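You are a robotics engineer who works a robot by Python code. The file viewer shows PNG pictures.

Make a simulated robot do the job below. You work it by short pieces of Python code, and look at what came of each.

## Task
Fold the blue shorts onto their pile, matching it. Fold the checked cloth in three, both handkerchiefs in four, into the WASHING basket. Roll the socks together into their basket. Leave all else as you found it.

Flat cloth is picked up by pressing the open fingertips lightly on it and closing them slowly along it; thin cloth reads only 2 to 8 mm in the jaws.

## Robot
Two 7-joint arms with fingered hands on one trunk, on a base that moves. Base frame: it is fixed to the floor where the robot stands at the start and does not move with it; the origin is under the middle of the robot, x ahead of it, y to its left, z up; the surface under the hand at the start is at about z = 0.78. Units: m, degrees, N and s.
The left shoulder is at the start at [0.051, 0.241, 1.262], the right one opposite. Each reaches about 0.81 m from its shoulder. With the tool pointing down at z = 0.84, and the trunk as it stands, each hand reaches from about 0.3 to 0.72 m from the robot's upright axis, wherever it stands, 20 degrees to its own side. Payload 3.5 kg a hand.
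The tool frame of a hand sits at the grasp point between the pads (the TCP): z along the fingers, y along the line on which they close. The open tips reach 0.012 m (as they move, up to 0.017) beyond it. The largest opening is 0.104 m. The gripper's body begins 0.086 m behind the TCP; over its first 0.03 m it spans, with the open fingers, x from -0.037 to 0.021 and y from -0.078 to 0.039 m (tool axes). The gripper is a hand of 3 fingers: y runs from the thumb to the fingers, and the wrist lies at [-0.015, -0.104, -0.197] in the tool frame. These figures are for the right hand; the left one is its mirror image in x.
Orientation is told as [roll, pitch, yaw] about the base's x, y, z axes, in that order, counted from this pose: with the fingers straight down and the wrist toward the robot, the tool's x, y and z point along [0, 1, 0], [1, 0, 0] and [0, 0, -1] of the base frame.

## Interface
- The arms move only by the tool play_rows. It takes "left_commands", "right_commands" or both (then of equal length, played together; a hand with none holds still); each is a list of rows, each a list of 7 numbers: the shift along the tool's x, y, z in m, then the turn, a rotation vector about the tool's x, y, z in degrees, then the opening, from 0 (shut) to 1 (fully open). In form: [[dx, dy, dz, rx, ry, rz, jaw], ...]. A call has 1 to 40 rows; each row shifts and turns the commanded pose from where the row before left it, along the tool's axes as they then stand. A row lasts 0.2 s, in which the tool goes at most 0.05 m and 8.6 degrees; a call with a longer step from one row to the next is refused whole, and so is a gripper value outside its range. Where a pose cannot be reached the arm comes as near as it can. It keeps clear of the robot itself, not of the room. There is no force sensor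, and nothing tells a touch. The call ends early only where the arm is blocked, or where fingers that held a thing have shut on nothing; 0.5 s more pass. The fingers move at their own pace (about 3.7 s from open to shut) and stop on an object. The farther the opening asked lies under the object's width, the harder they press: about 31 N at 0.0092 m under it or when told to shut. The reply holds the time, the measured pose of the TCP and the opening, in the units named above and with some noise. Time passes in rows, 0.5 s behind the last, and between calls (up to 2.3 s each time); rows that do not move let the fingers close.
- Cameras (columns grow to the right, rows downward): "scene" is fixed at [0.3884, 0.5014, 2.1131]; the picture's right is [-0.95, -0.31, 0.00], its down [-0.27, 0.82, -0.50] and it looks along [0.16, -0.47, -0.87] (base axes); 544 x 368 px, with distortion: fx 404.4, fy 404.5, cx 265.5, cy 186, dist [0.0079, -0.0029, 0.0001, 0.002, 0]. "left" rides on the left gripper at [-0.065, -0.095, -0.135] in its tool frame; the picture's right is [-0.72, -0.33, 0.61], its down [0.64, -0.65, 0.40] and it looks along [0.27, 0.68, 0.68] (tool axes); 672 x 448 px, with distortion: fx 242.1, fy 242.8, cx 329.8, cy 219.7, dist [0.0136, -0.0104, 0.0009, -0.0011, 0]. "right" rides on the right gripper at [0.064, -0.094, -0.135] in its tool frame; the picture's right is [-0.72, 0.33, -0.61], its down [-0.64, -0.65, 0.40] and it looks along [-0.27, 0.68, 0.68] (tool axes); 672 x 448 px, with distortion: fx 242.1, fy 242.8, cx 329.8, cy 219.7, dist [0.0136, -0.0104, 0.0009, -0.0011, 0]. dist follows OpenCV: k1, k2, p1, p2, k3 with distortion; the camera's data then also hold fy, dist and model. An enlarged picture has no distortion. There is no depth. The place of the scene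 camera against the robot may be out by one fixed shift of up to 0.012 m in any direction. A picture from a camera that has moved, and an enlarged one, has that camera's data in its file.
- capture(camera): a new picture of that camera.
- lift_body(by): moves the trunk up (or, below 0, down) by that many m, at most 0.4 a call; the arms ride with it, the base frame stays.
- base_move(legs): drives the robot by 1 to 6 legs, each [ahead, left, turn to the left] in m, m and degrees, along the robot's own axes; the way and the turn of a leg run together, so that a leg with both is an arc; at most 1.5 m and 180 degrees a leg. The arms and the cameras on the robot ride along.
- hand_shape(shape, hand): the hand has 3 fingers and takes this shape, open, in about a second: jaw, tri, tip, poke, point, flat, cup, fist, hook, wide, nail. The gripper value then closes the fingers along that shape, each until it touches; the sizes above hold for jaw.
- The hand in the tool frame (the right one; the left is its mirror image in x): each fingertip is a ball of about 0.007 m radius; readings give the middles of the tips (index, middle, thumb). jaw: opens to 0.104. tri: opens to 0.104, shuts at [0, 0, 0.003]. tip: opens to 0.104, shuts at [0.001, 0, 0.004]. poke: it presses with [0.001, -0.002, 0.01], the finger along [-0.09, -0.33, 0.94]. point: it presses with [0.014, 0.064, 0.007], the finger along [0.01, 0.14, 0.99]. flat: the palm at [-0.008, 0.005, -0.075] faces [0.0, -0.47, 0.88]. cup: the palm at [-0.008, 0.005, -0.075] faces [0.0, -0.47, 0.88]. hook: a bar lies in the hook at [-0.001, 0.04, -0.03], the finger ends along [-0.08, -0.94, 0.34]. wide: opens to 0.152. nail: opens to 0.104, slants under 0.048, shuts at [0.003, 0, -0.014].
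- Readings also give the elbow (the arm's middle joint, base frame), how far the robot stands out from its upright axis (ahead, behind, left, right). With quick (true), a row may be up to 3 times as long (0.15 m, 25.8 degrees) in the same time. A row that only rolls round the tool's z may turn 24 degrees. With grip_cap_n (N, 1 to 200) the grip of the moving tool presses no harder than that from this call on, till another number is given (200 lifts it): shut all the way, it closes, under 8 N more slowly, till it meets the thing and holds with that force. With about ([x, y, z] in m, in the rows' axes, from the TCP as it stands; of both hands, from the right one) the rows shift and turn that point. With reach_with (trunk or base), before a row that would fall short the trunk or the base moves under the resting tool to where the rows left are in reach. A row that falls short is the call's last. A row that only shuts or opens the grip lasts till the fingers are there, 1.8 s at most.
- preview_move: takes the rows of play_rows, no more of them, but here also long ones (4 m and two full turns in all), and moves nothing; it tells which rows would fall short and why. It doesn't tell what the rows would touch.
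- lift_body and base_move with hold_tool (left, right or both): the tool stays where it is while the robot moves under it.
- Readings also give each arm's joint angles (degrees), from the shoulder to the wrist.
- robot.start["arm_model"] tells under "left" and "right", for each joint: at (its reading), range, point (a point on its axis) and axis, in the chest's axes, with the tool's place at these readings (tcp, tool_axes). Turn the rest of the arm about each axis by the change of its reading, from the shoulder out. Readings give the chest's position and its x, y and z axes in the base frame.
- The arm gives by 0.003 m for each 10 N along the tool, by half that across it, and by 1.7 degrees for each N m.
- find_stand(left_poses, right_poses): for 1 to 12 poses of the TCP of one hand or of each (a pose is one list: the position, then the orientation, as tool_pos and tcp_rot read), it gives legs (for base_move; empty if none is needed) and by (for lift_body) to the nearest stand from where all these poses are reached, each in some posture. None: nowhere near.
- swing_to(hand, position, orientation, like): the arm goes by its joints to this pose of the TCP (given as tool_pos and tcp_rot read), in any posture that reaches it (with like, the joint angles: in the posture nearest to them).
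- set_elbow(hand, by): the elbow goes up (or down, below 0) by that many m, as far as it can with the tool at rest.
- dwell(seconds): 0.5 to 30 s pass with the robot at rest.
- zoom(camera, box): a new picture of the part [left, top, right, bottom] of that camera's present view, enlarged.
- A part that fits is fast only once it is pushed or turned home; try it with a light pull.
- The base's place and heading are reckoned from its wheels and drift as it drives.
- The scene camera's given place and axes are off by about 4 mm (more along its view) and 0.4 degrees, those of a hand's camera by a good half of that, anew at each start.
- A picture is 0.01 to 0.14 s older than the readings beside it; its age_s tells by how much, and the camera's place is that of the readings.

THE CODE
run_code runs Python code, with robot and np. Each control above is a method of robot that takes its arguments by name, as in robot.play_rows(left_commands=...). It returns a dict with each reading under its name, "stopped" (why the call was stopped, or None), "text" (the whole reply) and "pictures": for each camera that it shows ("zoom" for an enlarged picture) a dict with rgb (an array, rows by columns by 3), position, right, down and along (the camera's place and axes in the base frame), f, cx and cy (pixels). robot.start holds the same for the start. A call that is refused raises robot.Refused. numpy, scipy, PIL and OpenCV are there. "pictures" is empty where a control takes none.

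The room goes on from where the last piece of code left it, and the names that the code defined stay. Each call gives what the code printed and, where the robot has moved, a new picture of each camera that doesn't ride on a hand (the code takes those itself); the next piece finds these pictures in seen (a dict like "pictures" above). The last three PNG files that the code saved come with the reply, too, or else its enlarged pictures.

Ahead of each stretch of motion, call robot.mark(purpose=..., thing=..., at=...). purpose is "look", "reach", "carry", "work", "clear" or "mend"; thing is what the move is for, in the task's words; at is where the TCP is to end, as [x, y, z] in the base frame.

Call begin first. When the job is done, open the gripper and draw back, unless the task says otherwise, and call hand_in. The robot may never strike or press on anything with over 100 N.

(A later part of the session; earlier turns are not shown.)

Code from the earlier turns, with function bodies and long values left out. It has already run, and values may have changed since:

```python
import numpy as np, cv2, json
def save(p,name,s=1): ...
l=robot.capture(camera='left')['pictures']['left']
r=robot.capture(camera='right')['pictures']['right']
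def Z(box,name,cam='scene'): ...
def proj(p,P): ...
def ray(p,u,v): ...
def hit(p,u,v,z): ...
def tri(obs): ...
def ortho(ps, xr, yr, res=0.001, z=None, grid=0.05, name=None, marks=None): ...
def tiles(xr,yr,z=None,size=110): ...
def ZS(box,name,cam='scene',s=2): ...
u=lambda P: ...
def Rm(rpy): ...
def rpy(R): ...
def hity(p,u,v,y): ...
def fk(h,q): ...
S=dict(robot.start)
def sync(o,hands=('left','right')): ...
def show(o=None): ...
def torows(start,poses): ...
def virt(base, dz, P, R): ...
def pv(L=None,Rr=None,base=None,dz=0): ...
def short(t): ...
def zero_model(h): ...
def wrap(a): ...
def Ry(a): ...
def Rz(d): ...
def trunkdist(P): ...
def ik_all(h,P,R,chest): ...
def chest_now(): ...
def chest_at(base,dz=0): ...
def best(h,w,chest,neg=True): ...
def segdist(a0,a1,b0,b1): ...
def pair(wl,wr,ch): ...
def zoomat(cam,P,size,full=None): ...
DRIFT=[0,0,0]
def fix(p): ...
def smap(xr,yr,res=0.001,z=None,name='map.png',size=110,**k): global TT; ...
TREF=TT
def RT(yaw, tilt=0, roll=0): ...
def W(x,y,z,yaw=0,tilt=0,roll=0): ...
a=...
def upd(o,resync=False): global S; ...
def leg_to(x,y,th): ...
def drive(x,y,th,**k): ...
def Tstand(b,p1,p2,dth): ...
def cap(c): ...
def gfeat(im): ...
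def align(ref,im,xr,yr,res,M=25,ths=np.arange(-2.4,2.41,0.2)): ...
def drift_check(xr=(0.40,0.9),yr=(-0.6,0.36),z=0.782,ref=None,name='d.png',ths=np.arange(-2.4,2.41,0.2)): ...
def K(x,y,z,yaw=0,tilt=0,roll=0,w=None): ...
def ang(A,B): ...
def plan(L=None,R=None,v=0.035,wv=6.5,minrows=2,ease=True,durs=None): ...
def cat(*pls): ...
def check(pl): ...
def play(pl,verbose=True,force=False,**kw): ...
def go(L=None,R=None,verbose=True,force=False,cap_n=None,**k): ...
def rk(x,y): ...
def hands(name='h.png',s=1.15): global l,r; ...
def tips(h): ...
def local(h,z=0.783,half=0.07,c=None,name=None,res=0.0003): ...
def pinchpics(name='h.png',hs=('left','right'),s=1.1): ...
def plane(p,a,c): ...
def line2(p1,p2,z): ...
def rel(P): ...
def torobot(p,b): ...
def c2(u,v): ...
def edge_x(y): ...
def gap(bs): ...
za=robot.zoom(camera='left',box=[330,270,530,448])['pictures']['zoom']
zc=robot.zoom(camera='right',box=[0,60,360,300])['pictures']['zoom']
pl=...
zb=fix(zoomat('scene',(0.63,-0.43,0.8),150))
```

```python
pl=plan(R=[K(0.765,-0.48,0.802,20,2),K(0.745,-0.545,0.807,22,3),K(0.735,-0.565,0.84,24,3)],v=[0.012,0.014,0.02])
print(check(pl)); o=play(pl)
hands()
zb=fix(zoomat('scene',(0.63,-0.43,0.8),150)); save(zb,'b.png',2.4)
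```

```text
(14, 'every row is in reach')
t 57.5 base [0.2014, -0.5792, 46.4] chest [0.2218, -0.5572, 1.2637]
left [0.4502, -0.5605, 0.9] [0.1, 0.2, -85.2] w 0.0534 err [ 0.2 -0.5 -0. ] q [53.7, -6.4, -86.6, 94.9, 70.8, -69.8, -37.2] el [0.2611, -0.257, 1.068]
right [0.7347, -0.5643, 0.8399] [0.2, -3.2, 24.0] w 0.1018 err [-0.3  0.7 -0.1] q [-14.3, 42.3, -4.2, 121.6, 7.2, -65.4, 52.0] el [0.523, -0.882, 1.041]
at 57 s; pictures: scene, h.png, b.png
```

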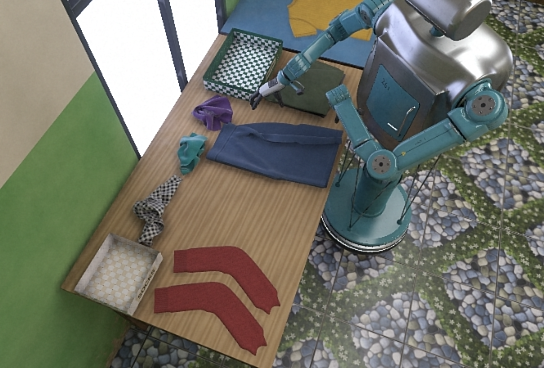

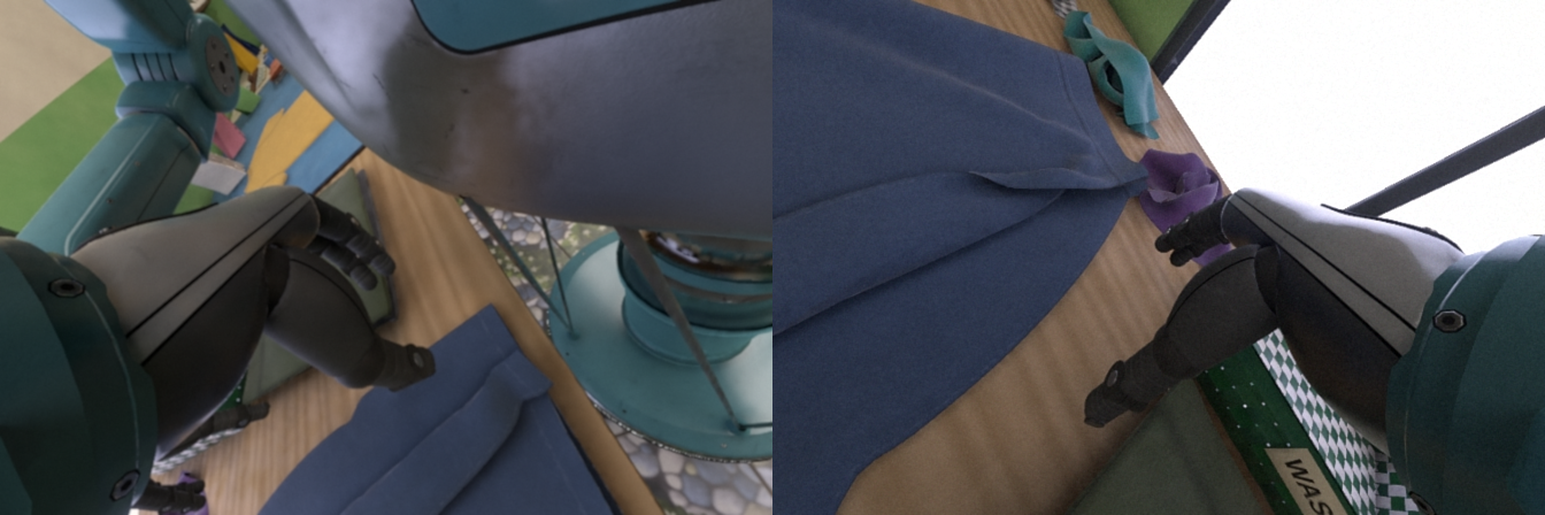

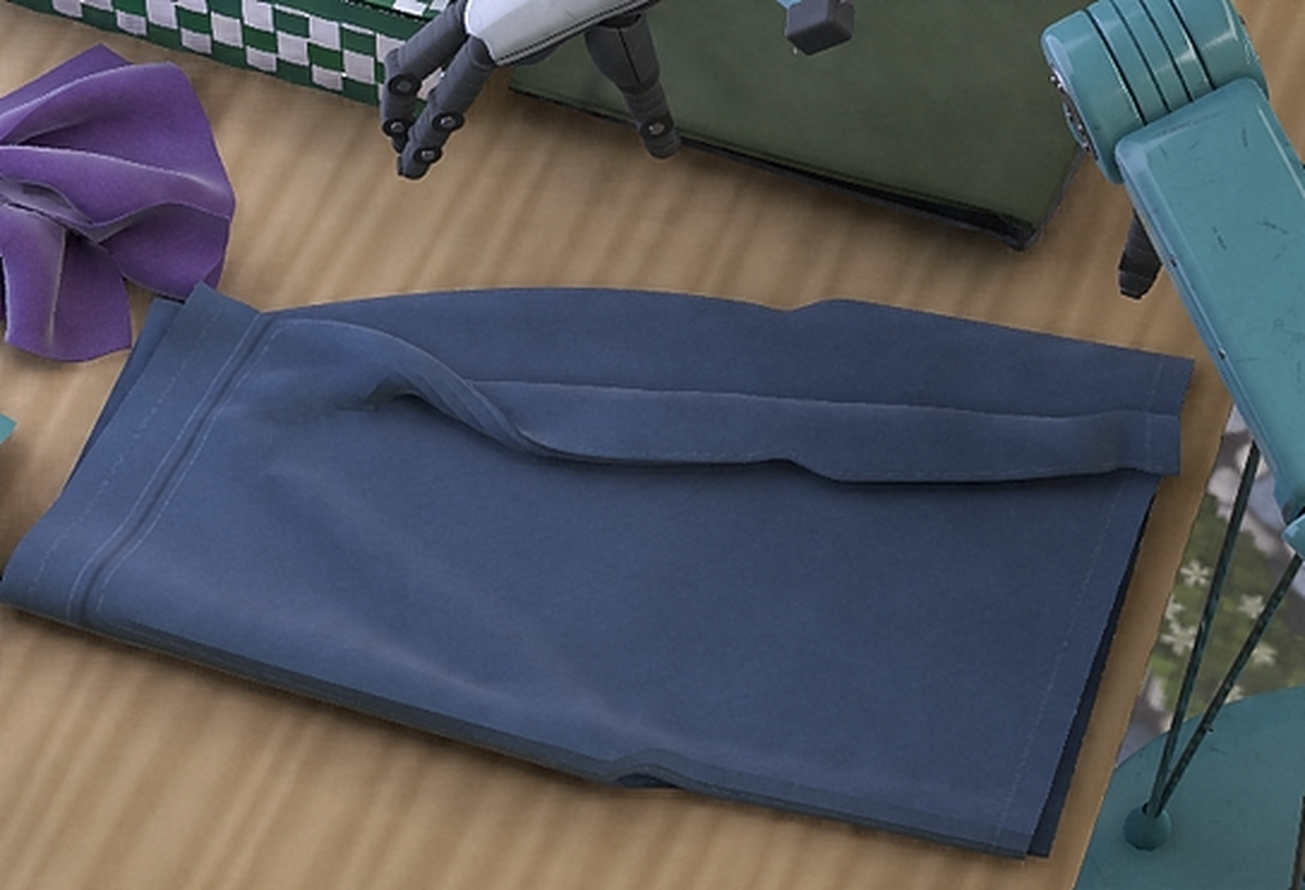

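```python
smap((0.38,0.92),(-0.65,-0.22),0.0006,0.795,'a.png');
ch=chest_now()
for P in [(0.78,-0.41),(0.70,-0.45),(0.6,-0.49),(0.52,-0.52),(0.44,-0.55)]:
    print(P,[(y,round(best('right',W(*P,0.80,y,t),ch)[0])) for y,t in[(60,0),(90,0),(90,15),(110,10),(130,10),(150,10)]])
```

```text
(0.78, -0.41) [(60, 60), (90, 56), (90, 55), (110, 37), (130, -18), (150, -36)]
(0.7, -0.45) [(60, 39), (90, 48), (90, 51), (110, 61), (130, 53), (150, 38)]
(0.6, -0.49) [(60, 21), (90, 27), (90, 31), (110, 37), (130, 46), (150, 54)]
(0.52, -0.52) [(60, 12), (90, 16), (90, 21), (110, 24), (130, 31), (150, 38)]
(0.44, -0.55) [(60, 1), (90, 9), (90, 15), (110, 15), (130, 19), (150, 24)]
at 57 s; pictures: a.png
```

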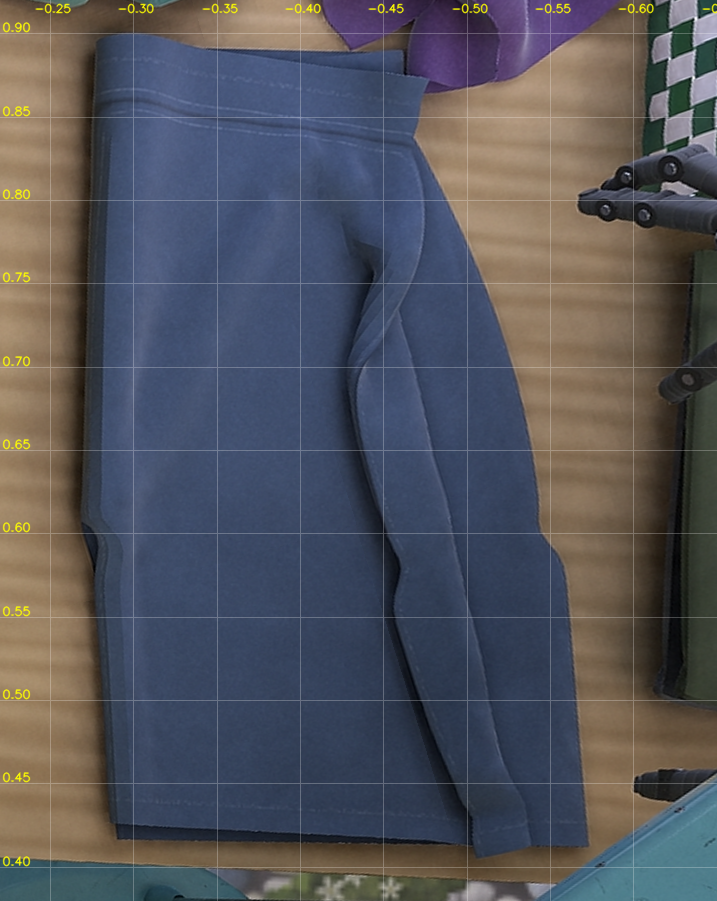

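```python
robot.mark(purpose='mend',thing='blue shorts: run the edge flat down to the hem',at=[0.43,-0.545,0.803])
pl=plan([K(0.49,-0.42,0.93,-60,0),K(0.53,-0.27,0.93,-25,0),K(0.53,-0.26,0.93,-20,0)],[K(0.755,-0.48,0.86,60,5,w=0.06),K(0.772,-0.41,0.835,90,10,w=0.012),K(0.765,-0.412,0.803,92,12,w=0.006)],v=[0.03,0.03,0.012])
print(check(pl)); o=play(pl,verbose=False)
pl=plan(R=[K(0.72,-0.448,0.8025,98,14),K(0.65,-0.477,0.802,108,15),K(0.55,-0.505,0.802,120,15)],v=0.016)
print(check(pl)); o=play(pl)
hands()
zb=fix(zoomat('scene',(0.63,-0.43,0.8),150)); save(zb,'b.png',2.4)
```

```text
(21, 'every row is in reach')
(17, 'every row is in reach')
t 66.3 base [0.2014, -0.5792, 46.4] chest [0.2218, -0.5573, 1.2641]
left [0.5301, -0.2609, 0.9302] [-0.1, 0.1, -20.2] w 0.0534 err [ 0.1 -0.9  0.2] q [59.6, 21.5, -69.2, 95.4, 58.7, -61.3, -1.2] el [0.168, -0.142, 1.103]
right [0.5506, -0.505, 0.8019] [-0.3, -14.9, 119.9] w 0.0046 err [ 0.6  0.  -0.1] q [-2.2, 57.6, -33.7, 109.3, 95.7, -35.7, -72.4] el [0.589, -0.877, 1.086]
at 66 s; pictures: scene, h.png, b.png
```

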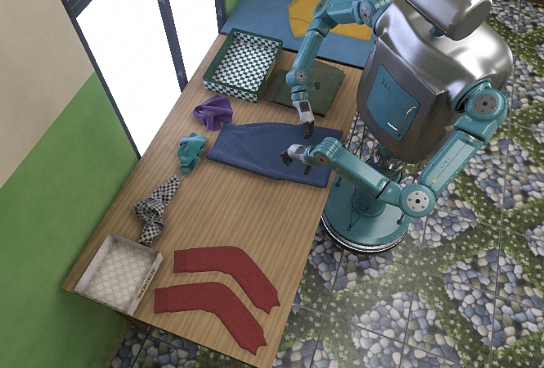

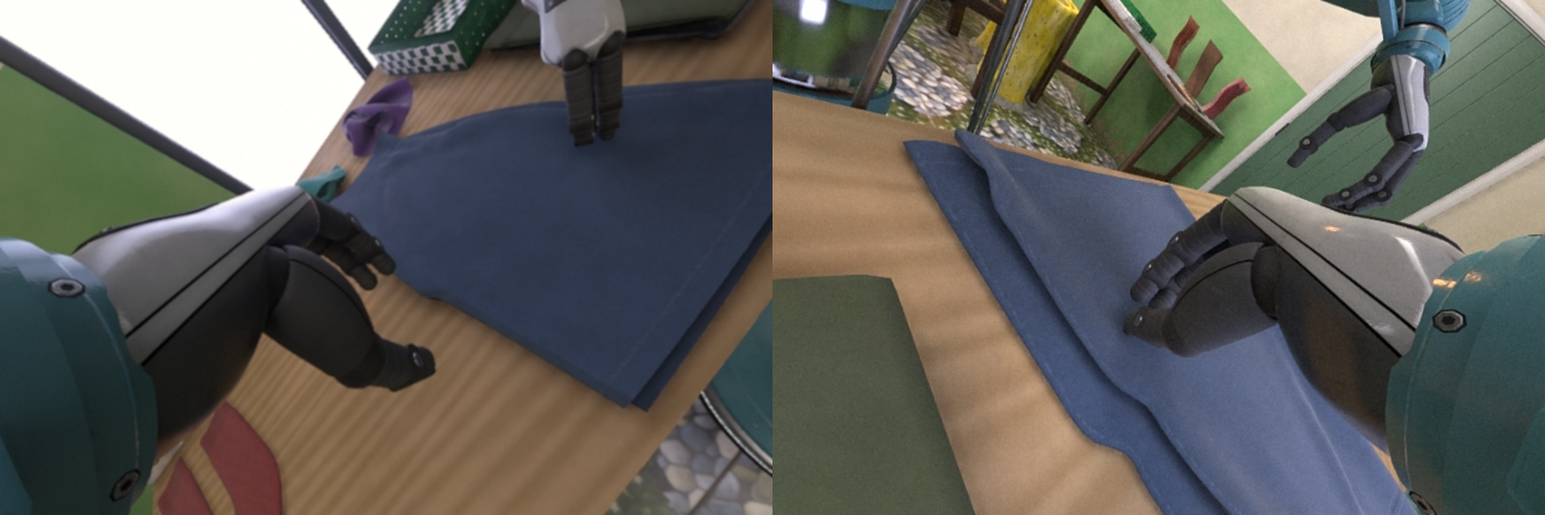

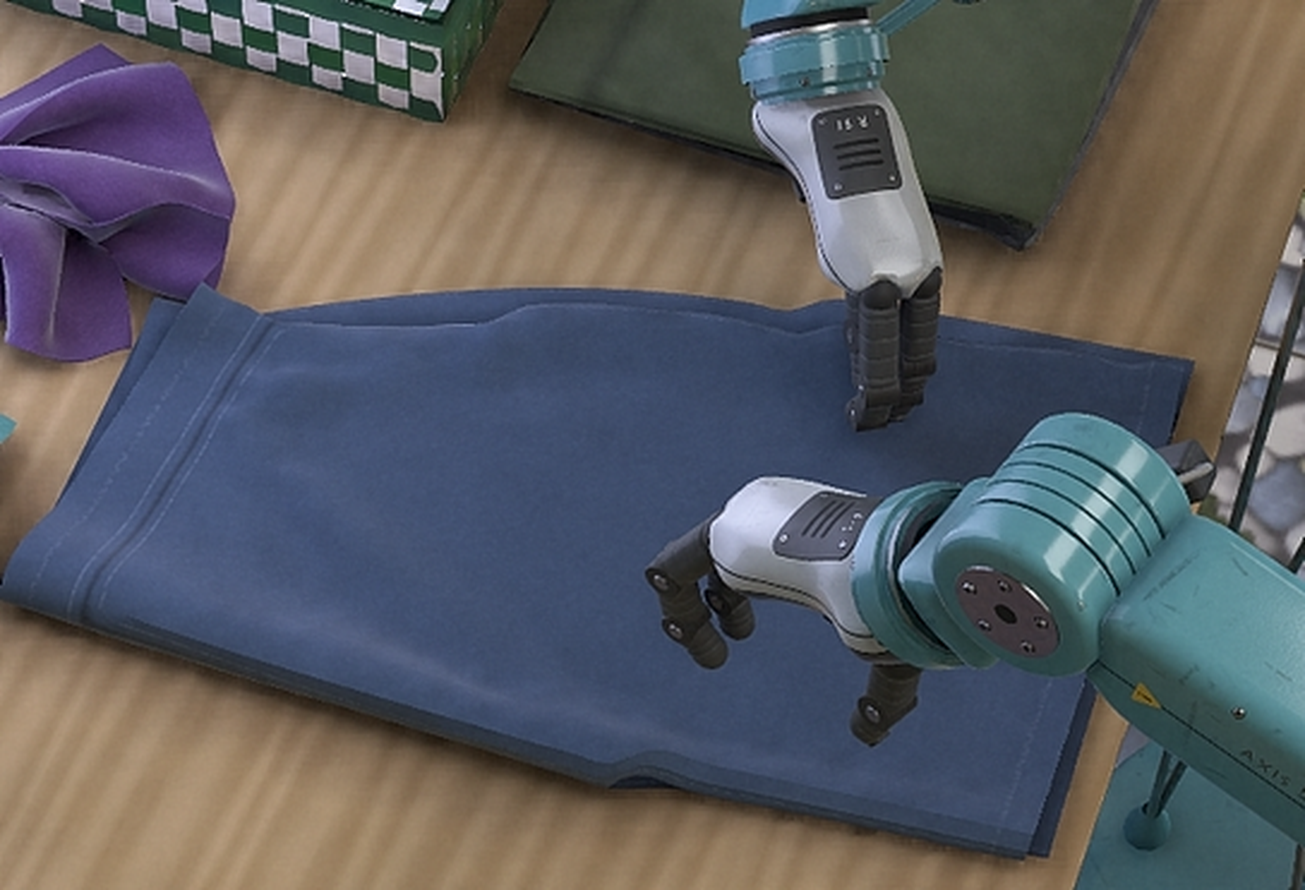

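```python
smap((0.38,0.92),(-1.0,-0.22),0.0006,0.80,'a.png');
res=[]
for bx in (0.08,0.12,0.16,0.2):
  for by in (-0.52,-0.58,-0.64):
    for th in (0,-10):
        ch=chest_at((bx,by,th))
        Ls=[W(0.61,-0.30,0.795,0),W(0.66,-0.42,1.10,0,10),W(0.76,-0.66,1.10,0,10),W(0.51,-0.655,0.83,0,25)]
        Rs=[W(0.61,-0.52,0.795,0),W(0.66,-0.64,1.10,0,10),W(0.75,-0.88,1.10,0,10),W(0.50,-0.875,0.83,0,25)]
        m=[round(best('left',w,ch)[0]) for w in Ls]+[round(best('right',w,ch)[0]) for w in Rs]
        res.append((min(m),bx,by,th,m))
for x in sorted(res,reverse=True)[:6]: print(x)
```

```text
(16, 0.12, -0.52, -10, [39, 22, 18, 16, 20, 42, 57, 33])
(14, 0.12, -0.58, 0, [49, 29, 14, 22, 21, 37, 54, 24])
(11, 0.16, -0.52, -10, [32, 13, 22, 11, 24, 32, 58, 28])
(10, 0.08, -0.52, -10, [48, 31, 10, 20, 14, 42, 40, 39])
(9, 0.16, -0.58, -10, [33, 9, 34, 12, 13, 37, 54, 24])
(8, 0.16, -0.58, 0, [40, 19, 19, 8, 24, 27, 42, 20])
at 66 s; pictures: a.png
```

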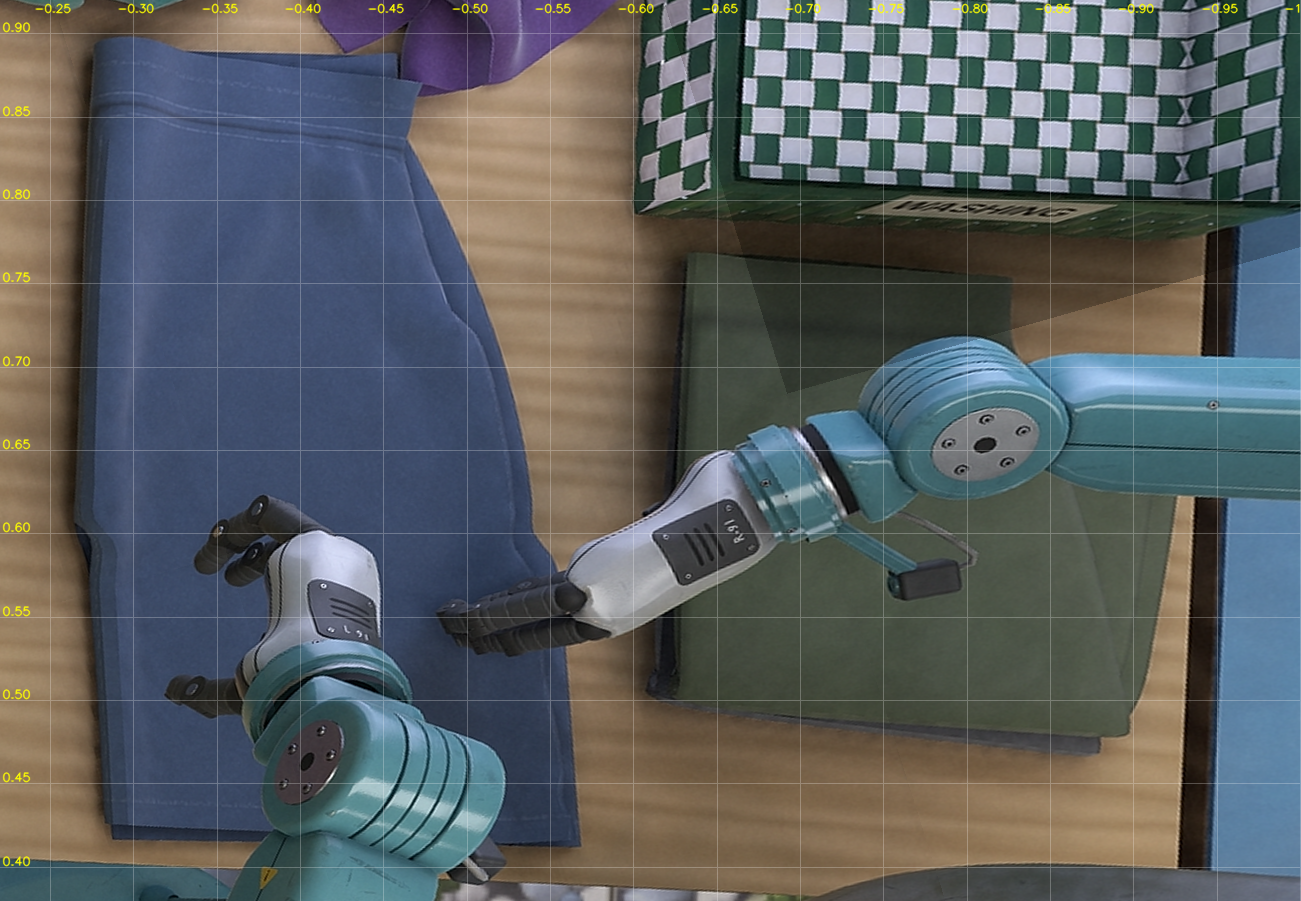

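```python
robot.mark(purpose='reach',thing='blue shorts, at the cross fold',at=[0.616,-0.505,0.795])
pl=plan([K(0.56,-0.27,0.915,-12,0,w=0.06),K(0.61,-0.295,0.87,-2,0,w=0.06)],[K(0.57,-0.51,0.85,95,10,w=0.025),K(0.615,-0.51,0.87,35,0,w=0.06)],v=0.03,wv=7.5)
print(check(pl)); o=play(pl,verbose=False)
o=drive(0.12,-0.55,-5,hold_tool='both')
D0=list(DRIFT); DRIFT[:]=[0,0,0]
drift_check((0.38,0.92),(-0.95,0.1),z=0.786)
DRIFT[:]=D0
hands()
```

```text
(13, 'every row is in reach')
t 77.0 base [0.1207, -0.5518, -3.9] chest [0.1502, -0.5515, 1.263]
left [0.6054, -0.2862, 0.87] [-0.2, -0.2, -1.2] w 0.0597 err [0. 0. 0.] q [33.5, 58.5, -52.9, 112.2, 25.9, -60.6, 58.3] el [0.304, -0.076, 1.114]
right [0.6141, -0.4993, 0.87] [0.0, -0.2, 36.1] w 0.0592 err [0. 0. 0.] q [34.5, -8.1, -40.8, 79.2, 11.6, -69.3, 3.6] el [0.322, -0.744, 1.014]
left [3747.9897   -0.001     0.005     1.8   ]
right [3221.116   -0.006    0.006    0.2  ]
at 77 s; pictures: scene, d.png, h.png
```

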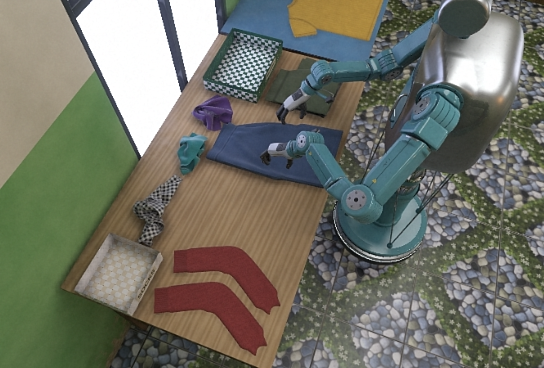

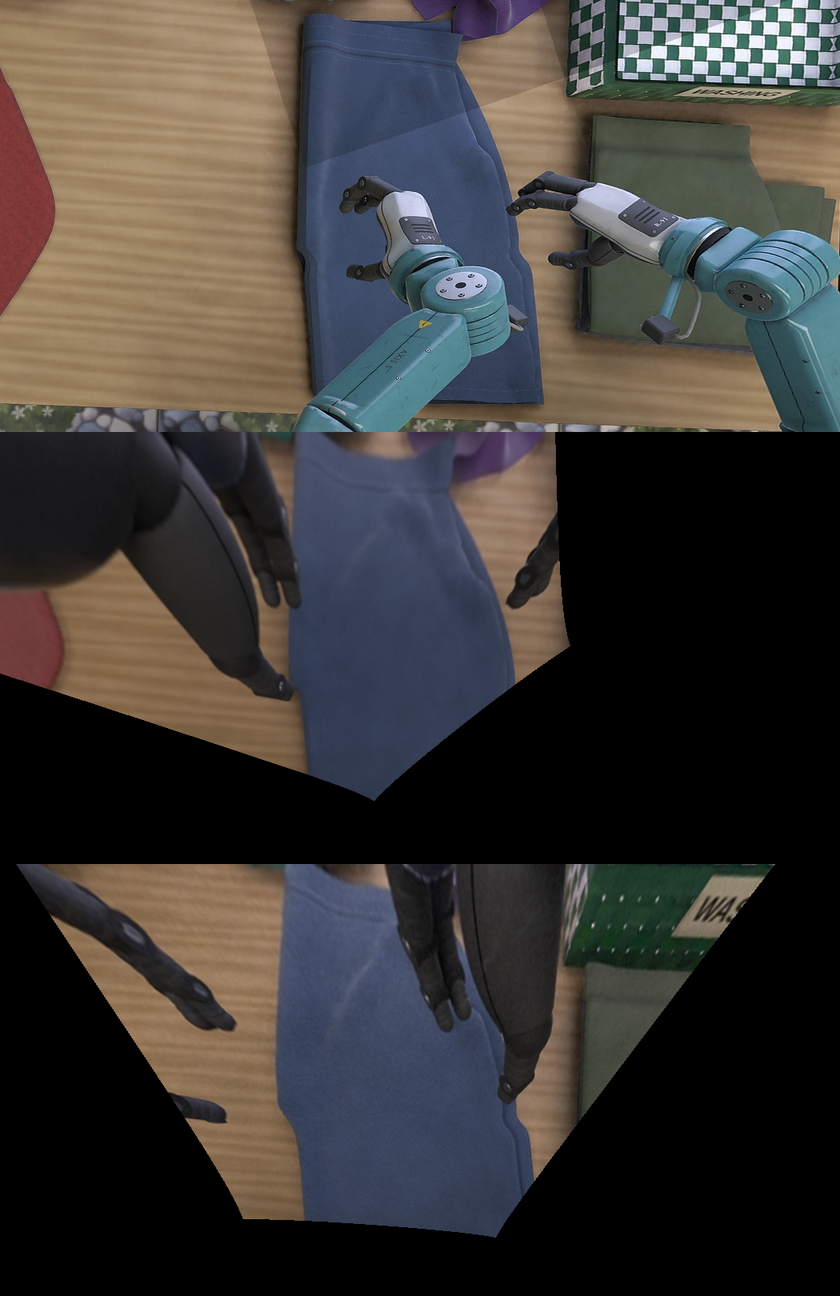

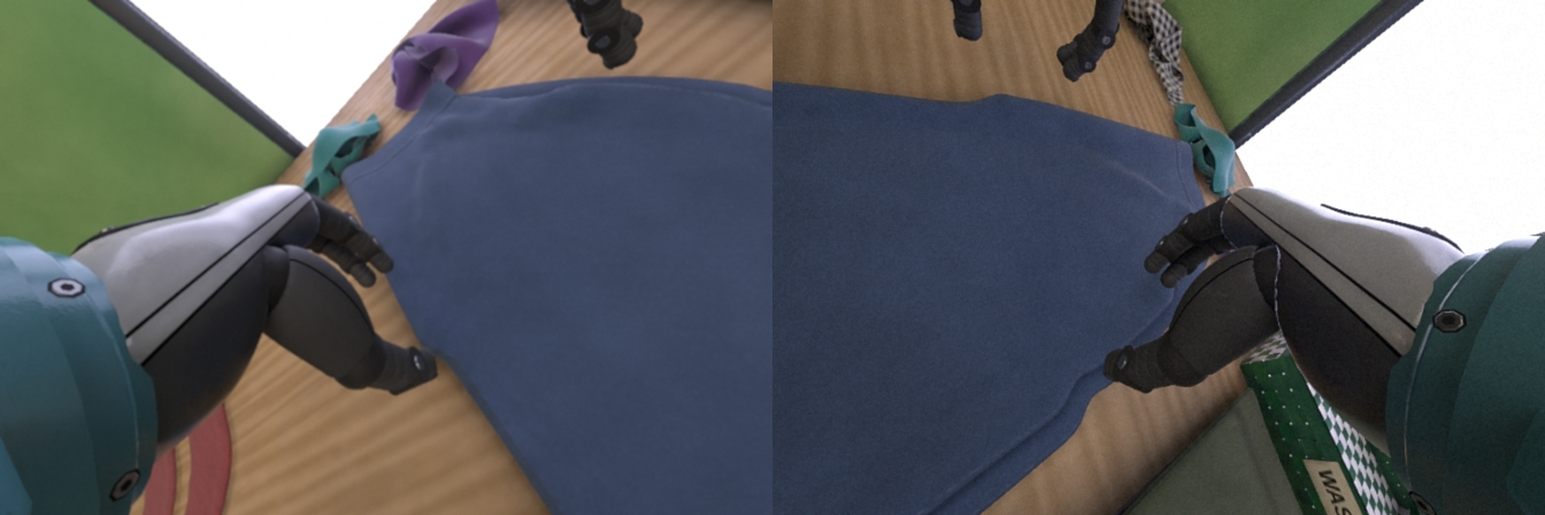

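```python
DRIFT[:]=[-0.005,0.007,0.3]
def tipcheck(name='t.png',size=60):
    ims=[]
    for h in('left','right'):
        p=zoomat('scene',S[h+'_tool_pos'],size)
        if p is None: continue
        p=fix(p); im=cv2.resize(p['rgb'],None,fx=1.4,fy=1.4,interpolation=cv2.INTER_CUBIC)
        for t in tips(h):
            u=(proj(p,t)+0.5)*1.4-0.5; rr=0.007*p['f']/np.linalg.norm(t-p['position'])*1.4
            cv2.circle(im,(int(round(u[0])),int(round(u[1]))),int(round(rr)),(255,255,0),1,cv2.LINE_AA)
        t=np.array(S[h+'_tool_pos']); u0=proj(p,t)
        for d,c in(([0.01,0,0],(255,0,0)),([0,0.01,0],(0,255,0))):
            du=(proj(p,t+d)-u0)*1.4; cv2.line(im,(60,60),(int(60+du[0]),int(60+du[1])),c,2)
        ims.append(im)
    save(np.hstack(ims),name)
tipcheck()
zc=robot.zoom(camera='right',box=[220,260,520,448])['pictures']['zoom']; save(zc,'c.png',1.5)
zb=fix(zoomat('scene',(0.63,-0.66,0.8),130)); save(zb,'b.png',2)
```

```text
at 77 s; pictures: t.png, c.png, b.png
```

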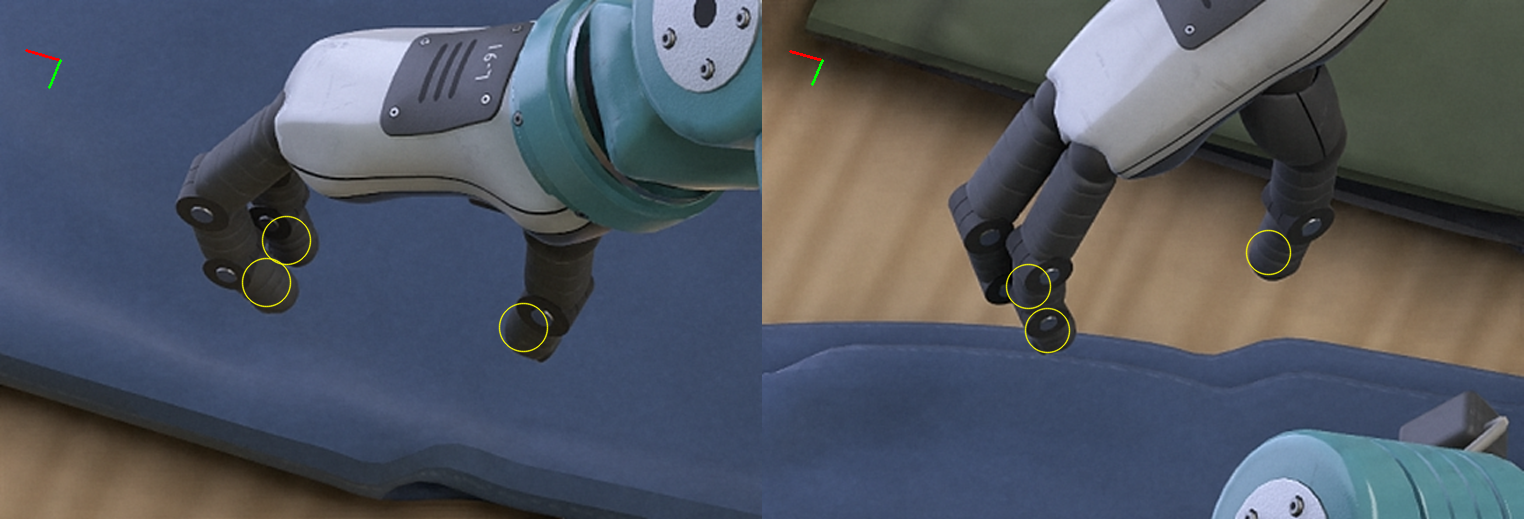

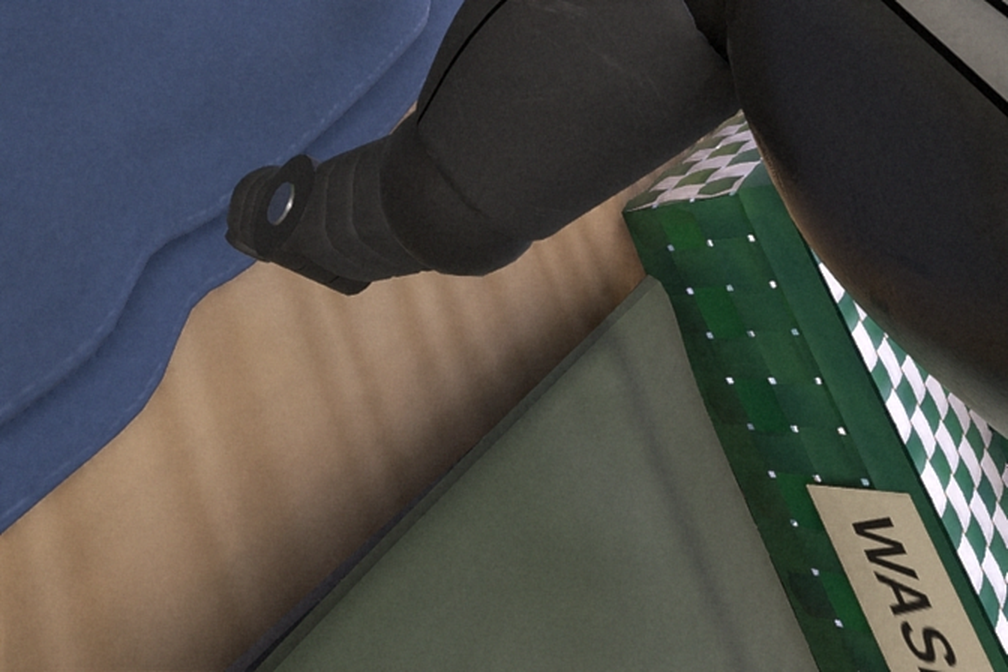

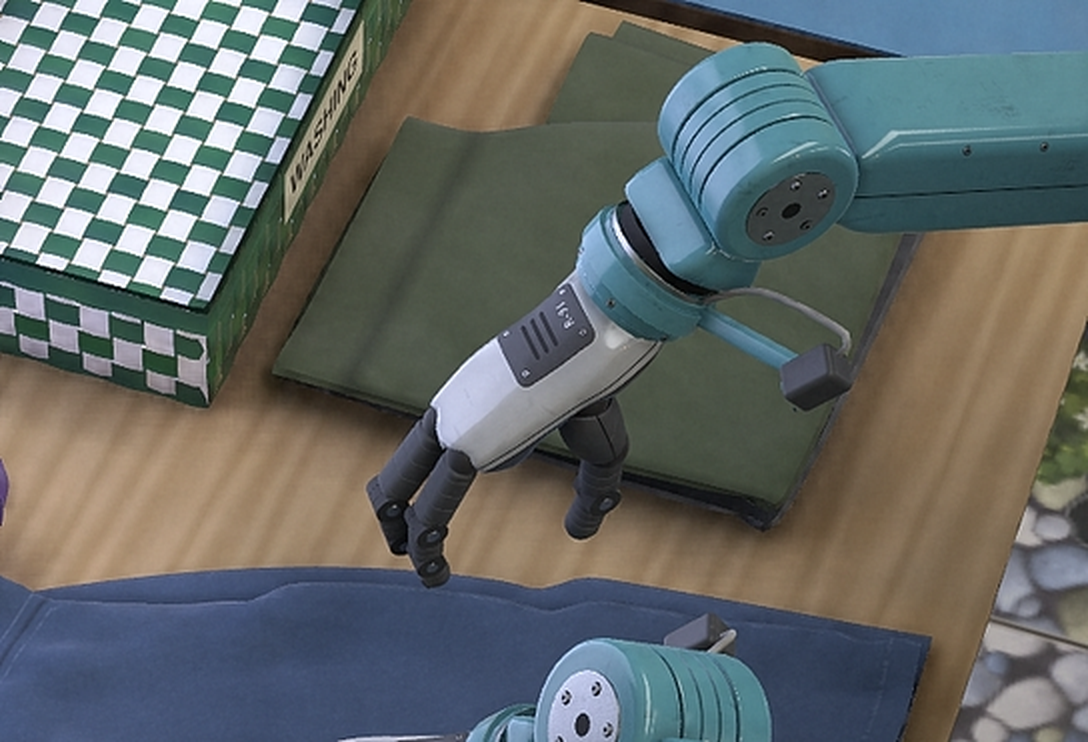

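```python
DRIFT[:]=[-0.0035,0.007,0.3]
print(tri([(zc,652/1.5,276/1.5),(zb,273/2,373/2)]),tri([(zc,623/1.5,212/1.5),(zb,208/2,406/2)]))
pa=fix(a) if isinstance(a,dict) else None
def refix(ts):
    # re-express pictures fixed with zero drift
    c=np.array([0.6,-0.3,0]);A=Rz(DRIFT[2]);out=[]
    for p in ts:
        q=dict(p);q['position']=A@(p['position']-c)+c+[DRIFT[0],DRIFT[1],0]
        for k in('right','down','along'): q[k]=A@p[k]
        out.append(q)
    return out
ortho(refix(TREF),(0.42,0.85),(-1.0,-0.55),0.0005,0.805,name='a.png',grid=0.025);
smap((0.38,0.92),(-0.62,-0.22),0.0006,0.79,'b.png');
```

```text
(array([ 0.7664, -0.6188,  0.8052]), [np.float64(0.0016748524912634168), np.float64(0.0016748524912632789)]) (array([ 0.7972, -0.6053,  0.783 ]), [np.float64(0.0010711711480583363), np.float64(0.0010711711480582648)])
at 77 s; pictures: a.png, b.png
```

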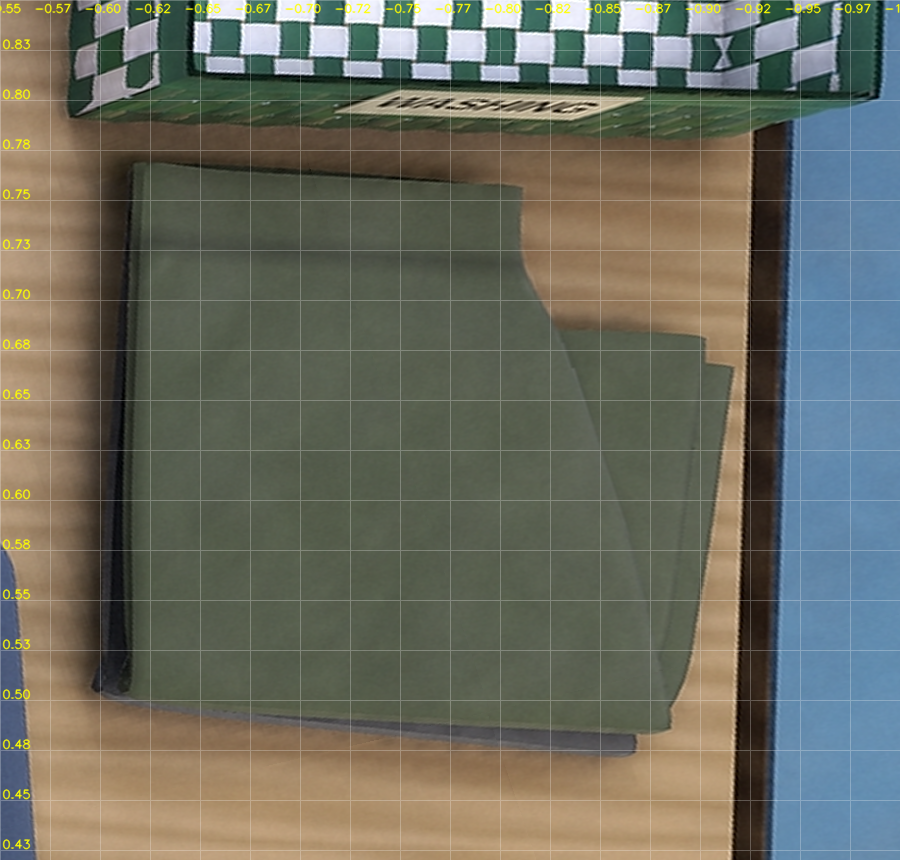

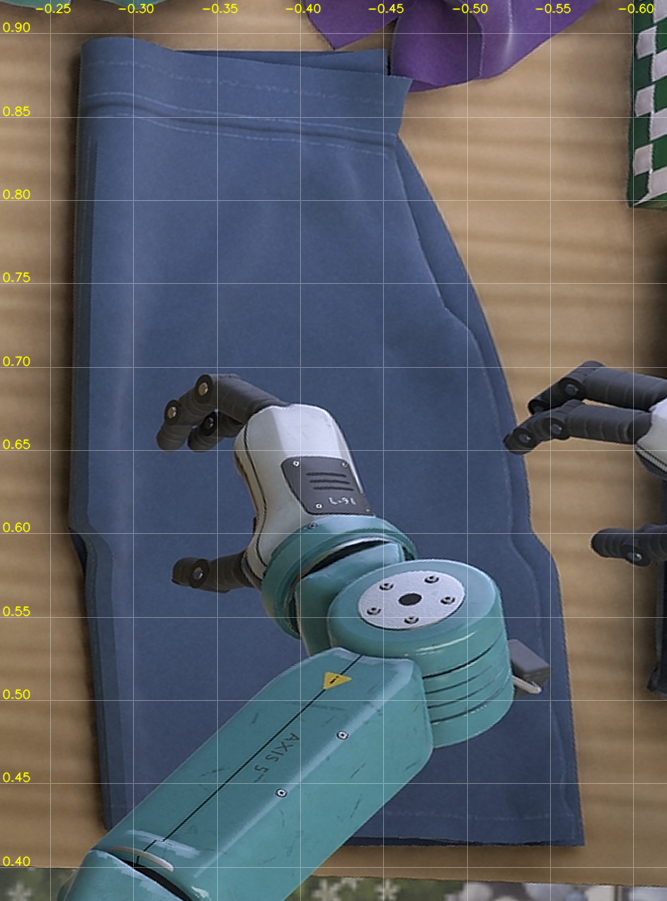

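```python
pl=plan([K(0.616,-0.295,0.825,-1.5,1,w=0.056),K(0.617,-0.295,0.7912,-1.5,1,w=0.056)],[K(0.612,-0.497,0.825,0,1.5,w=0.056),K(0.612,-0.497,0.7912,-1.5,1.5,w=0.056)],v=[0.025,0.01])
print(check(pl)); o=play(pl)
robot.mark(purpose='work',thing='blue shorts: pinch the cross fold',at=[0.617,-0.295,0.792])
o=go([K(0.617,-0.295,0.7912,-1.5,1,w=0.0),K(0.617,-0.295,0.792,-1.5,1,w=0.0)],[K(0.612,-0.497,0.7912,-1.5,1.5,w=0.0),K(0.612,-0.497,0.792,-1.5,1.5,w=0.0)],durs=[13,1],ease=False)
print(S['left_fingertips'],S['right_fingertips'])
pinchpics()
zb=fix(zoomat('scene',(0.63,-0.41,0.8),150)); save(zb,'b.png',2)
```

```text
(11, 'every row is in reach')
t 79.6 base [0.1207, -0.5518, -3.9] chest [0.1494, -0.5522, 1.2628]
left [0.6179, -0.2956, 0.7953] [0.1, -1.0, -1.6] w 0.0571 err [ 0.9 -0.6  4.1] q [30.5, 49.9, -55.9, 98.1, 17.4, -51.3, 58.6] el [0.308, -0.106, 1.076]
right [0.6124, -0.4964, 0.7949] [0.2, -1.4, -1.2] w 0.056 err [0.4 0.6 3.7] q [43.0, -8.2, -69.3, 62.2, -2.7, -68.1, 68.3] el [0.347, -0.737, 1.035]
t 85.4 base [0.1207, -0.5518, -3.9] chest [0.1496, -0.5522, 1.2632]
left [0.6178, -0.297, 0.795] [-0.2, -1.3, -1.7] w 0.0081 err [ 0.8 -2.   3. ] q [30.1, 49.9, -55.8, 98.1, 16.8, -50.8, 59.0] el [0.307, -0.106, 1.076]
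right [0.6122, -0.4945, 0.7949] [0.4, -1.7, -1.1] w 0.0075 err [0.2 2.5 2.9] q [44.0, -7.9, -71.6, 62.1, -1.5, -67.8, 70.2] el [0.351, -0.738, 1.038]
[[-0.0066, 0.0113, 0.0028], [0.0104, 0.0113, 0.0033], [-0.0006, -0.0057, 0.0015]] [[0.0086, 0.0104, 0.0029], [-0.0123, 0.01, 0.0017], [-0.0009, -0.0029, 0.0003]]
at 86 s; pictures: scene, h.png, b.png
```

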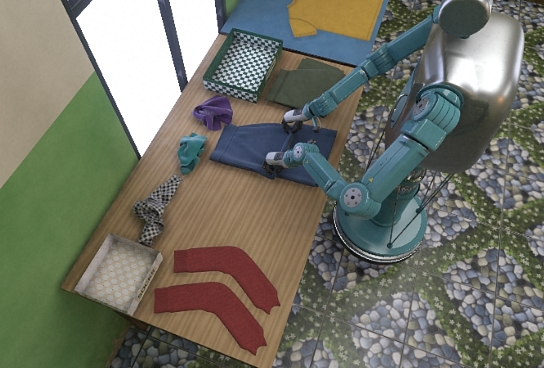

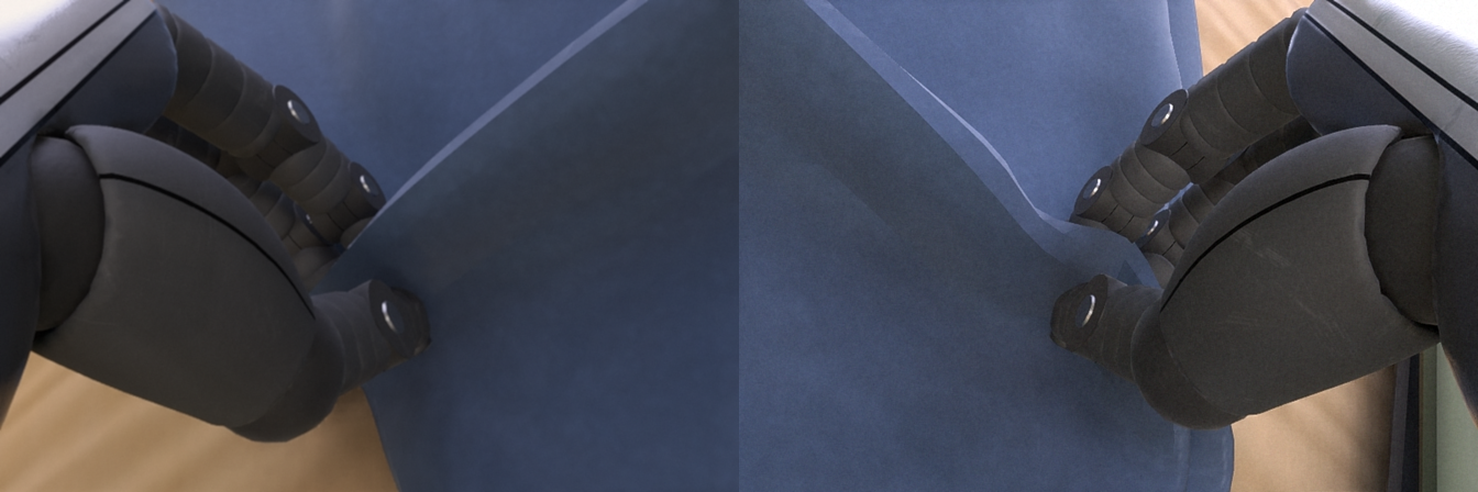

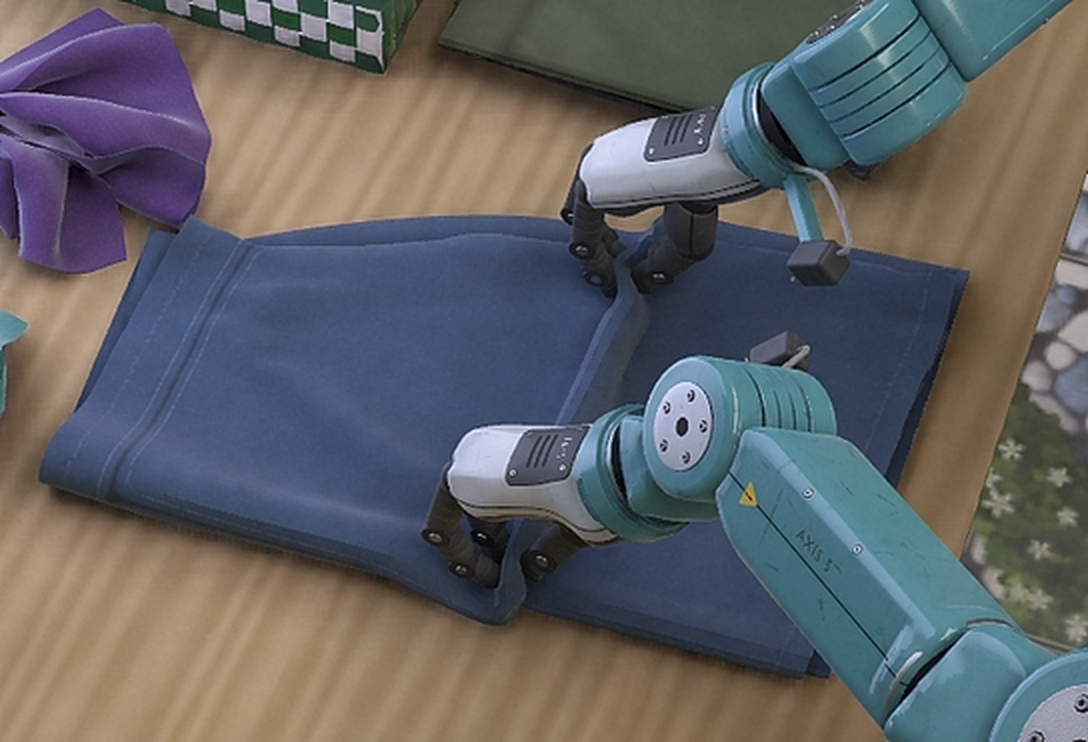

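```python
robot.mark(purpose='carry',thing='blue shorts onto their pile',at=[0.735,-0.646,1.085])
pl=plan([K(0.617,-0.297,0.87,-1.5,1),K(0.625,-0.31,1.03,-3,3),K(0.66,-0.42,1.095,-6,8),K(0.71,-0.60,1.095,-8,10),K(0.725,-0.646,1.09,-8,10)],
        [K(0.612,-0.496,0.87,-1.5,1.5),K(0.62,-0.509,1.03,-1.5,3),K(0.653,-0.619,1.095,-2,8),K(0.702,-0.799,1.095,-2,10),K(0.716,-0.845,1.09,-2,10)],v=[0.02,0.03,0.03,0.03,0.018])
print(check(pl)); o=play(pl)
hands()
zb=fix(zoomat('scene',(0.7,-0.75,0.92),150)); save(zb,'b.png',2)
```

```text
(25, 'every row is in reach')
t 91.3 base [0.1207, -0.5518, -3.9] chest [0.1506, -0.5517, 1.2634]
left [0.7257, -0.6462, 1.0894] [0.0, -9.8, -7.9] w 0.0067 err [ 0.7 -0.2 -0.6] q [79.0, -1.8, -64.8, 71.8, 25.2, -83.6, 57.8] el [0.476, -0.369, 1.191]
right [0.7171, -0.845, 1.0891] [0.2, -9.9, -2.0] w 0.0038 err [ 1.1  0.  -0.9] q [70.6, 44.6, -54.2, 96.1, 43.9, -72.7, 40.8] el [0.357, -1.003, 1.182]
at 92 s; pictures: scene, h.png, b.png
```

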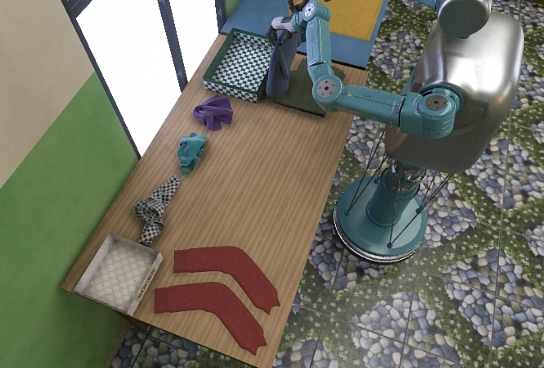

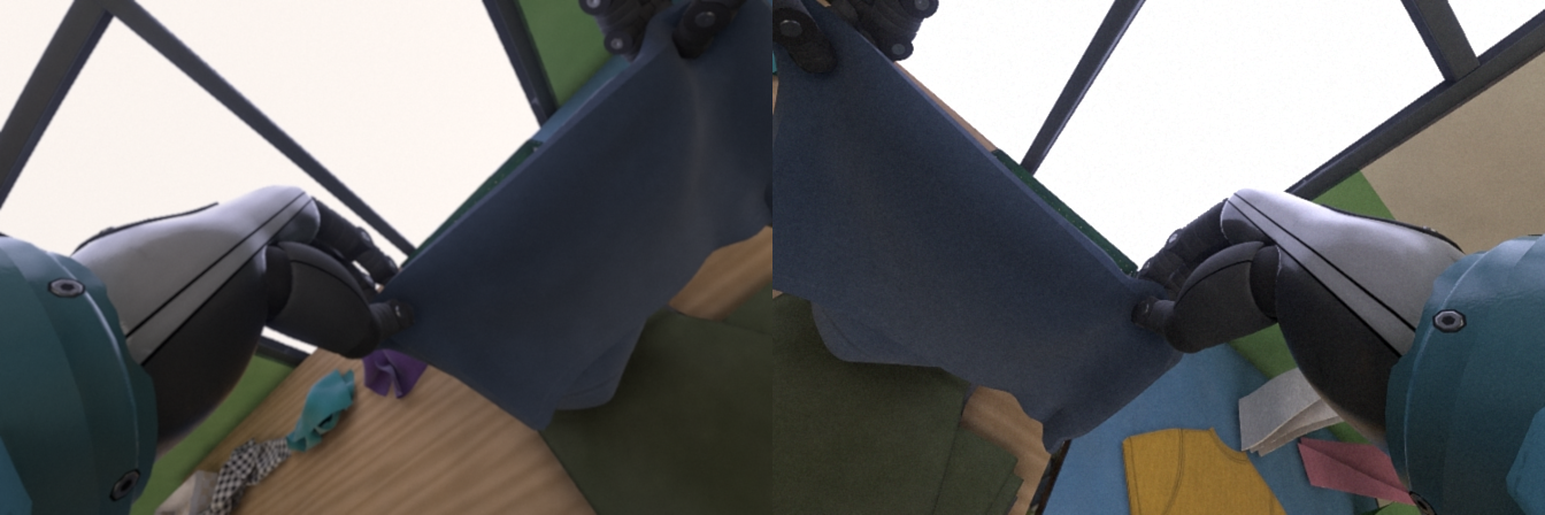

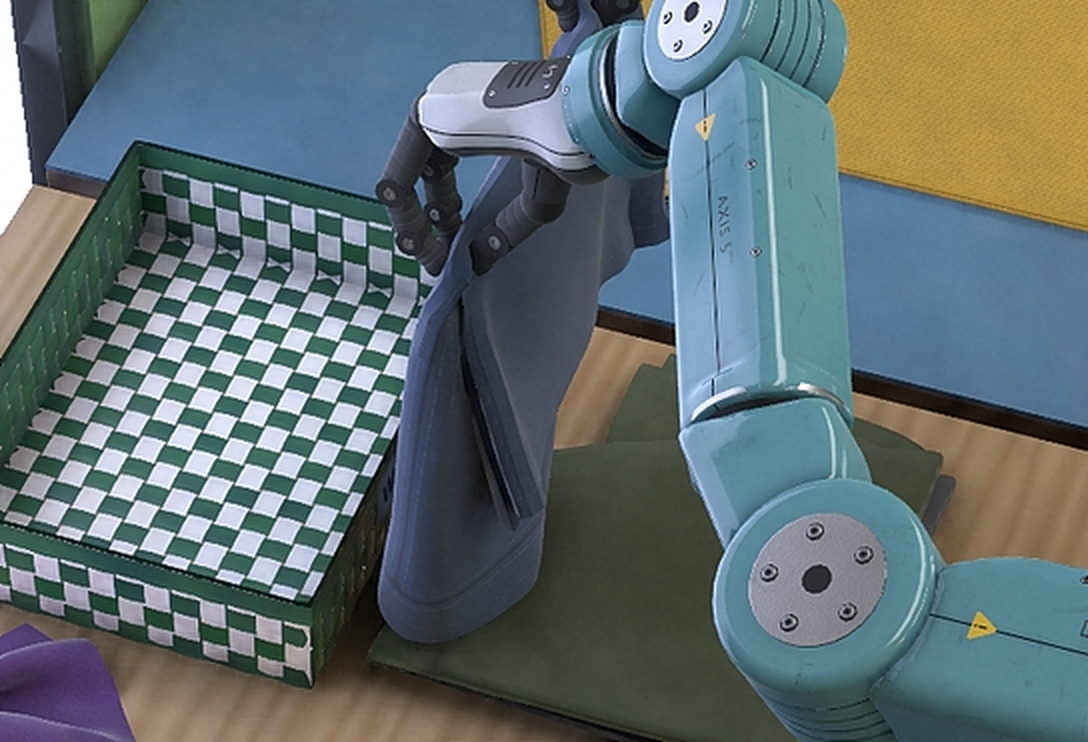

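```python
def Lh(u,v): return (l,u/1.15,v/1.15)
def Rh(u,v): return (r,u/1.15-672,v/1.15)
print('waist mid',tri([(zb,533/2,590/2),Lh(612,398),Rh(840,358)]))
print('hem inner',tri([(zb,517/2,529/2),Lh(541,430)]))
print('waist left',[np.round(hit(zb,385/2,622/2,z),3) for z in(0.81,0.82,0.83)])
print('hem outer',tri([(zb,660/2,243/2),Rh(1050,450)]))
ims=[robot.zoom(camera='left',box=[400,180,672,400])['pictures']['zoom']['rgb'],robot.zoom(camera='right',box=[0,200,300,410])['pictures']['zoom']['rgb']]
save(np.clip(np.hstack(ims)*1.7,0,255).astype(np.uint8),'a.png',1.1)
```

```text
waist mid (array([ 0.6934, -0.7035,  0.8018]), [np.float64(0.0021041150953160473), np.float64(0.0042546225523873524), np.float64(0.0044860455550416786)])
hem inner (array([ 0.6846, -0.6442,  0.9078]), [np.float64(0.004243860680701981), np.float64(0.004243860680701848)])
waist left [array([ 0.765, -0.643,  0.81 ]), array([ 0.762, -0.634,  0.82 ]), array([ 0.759, -0.625,  0.83 ])]
hem outer (array([ 0.6789, -0.9012,  0.9004]), [np.float64(0.0015742183726823028), np.float64(0.0015742183726824425)])
at 92 s; pictures: a.png
```

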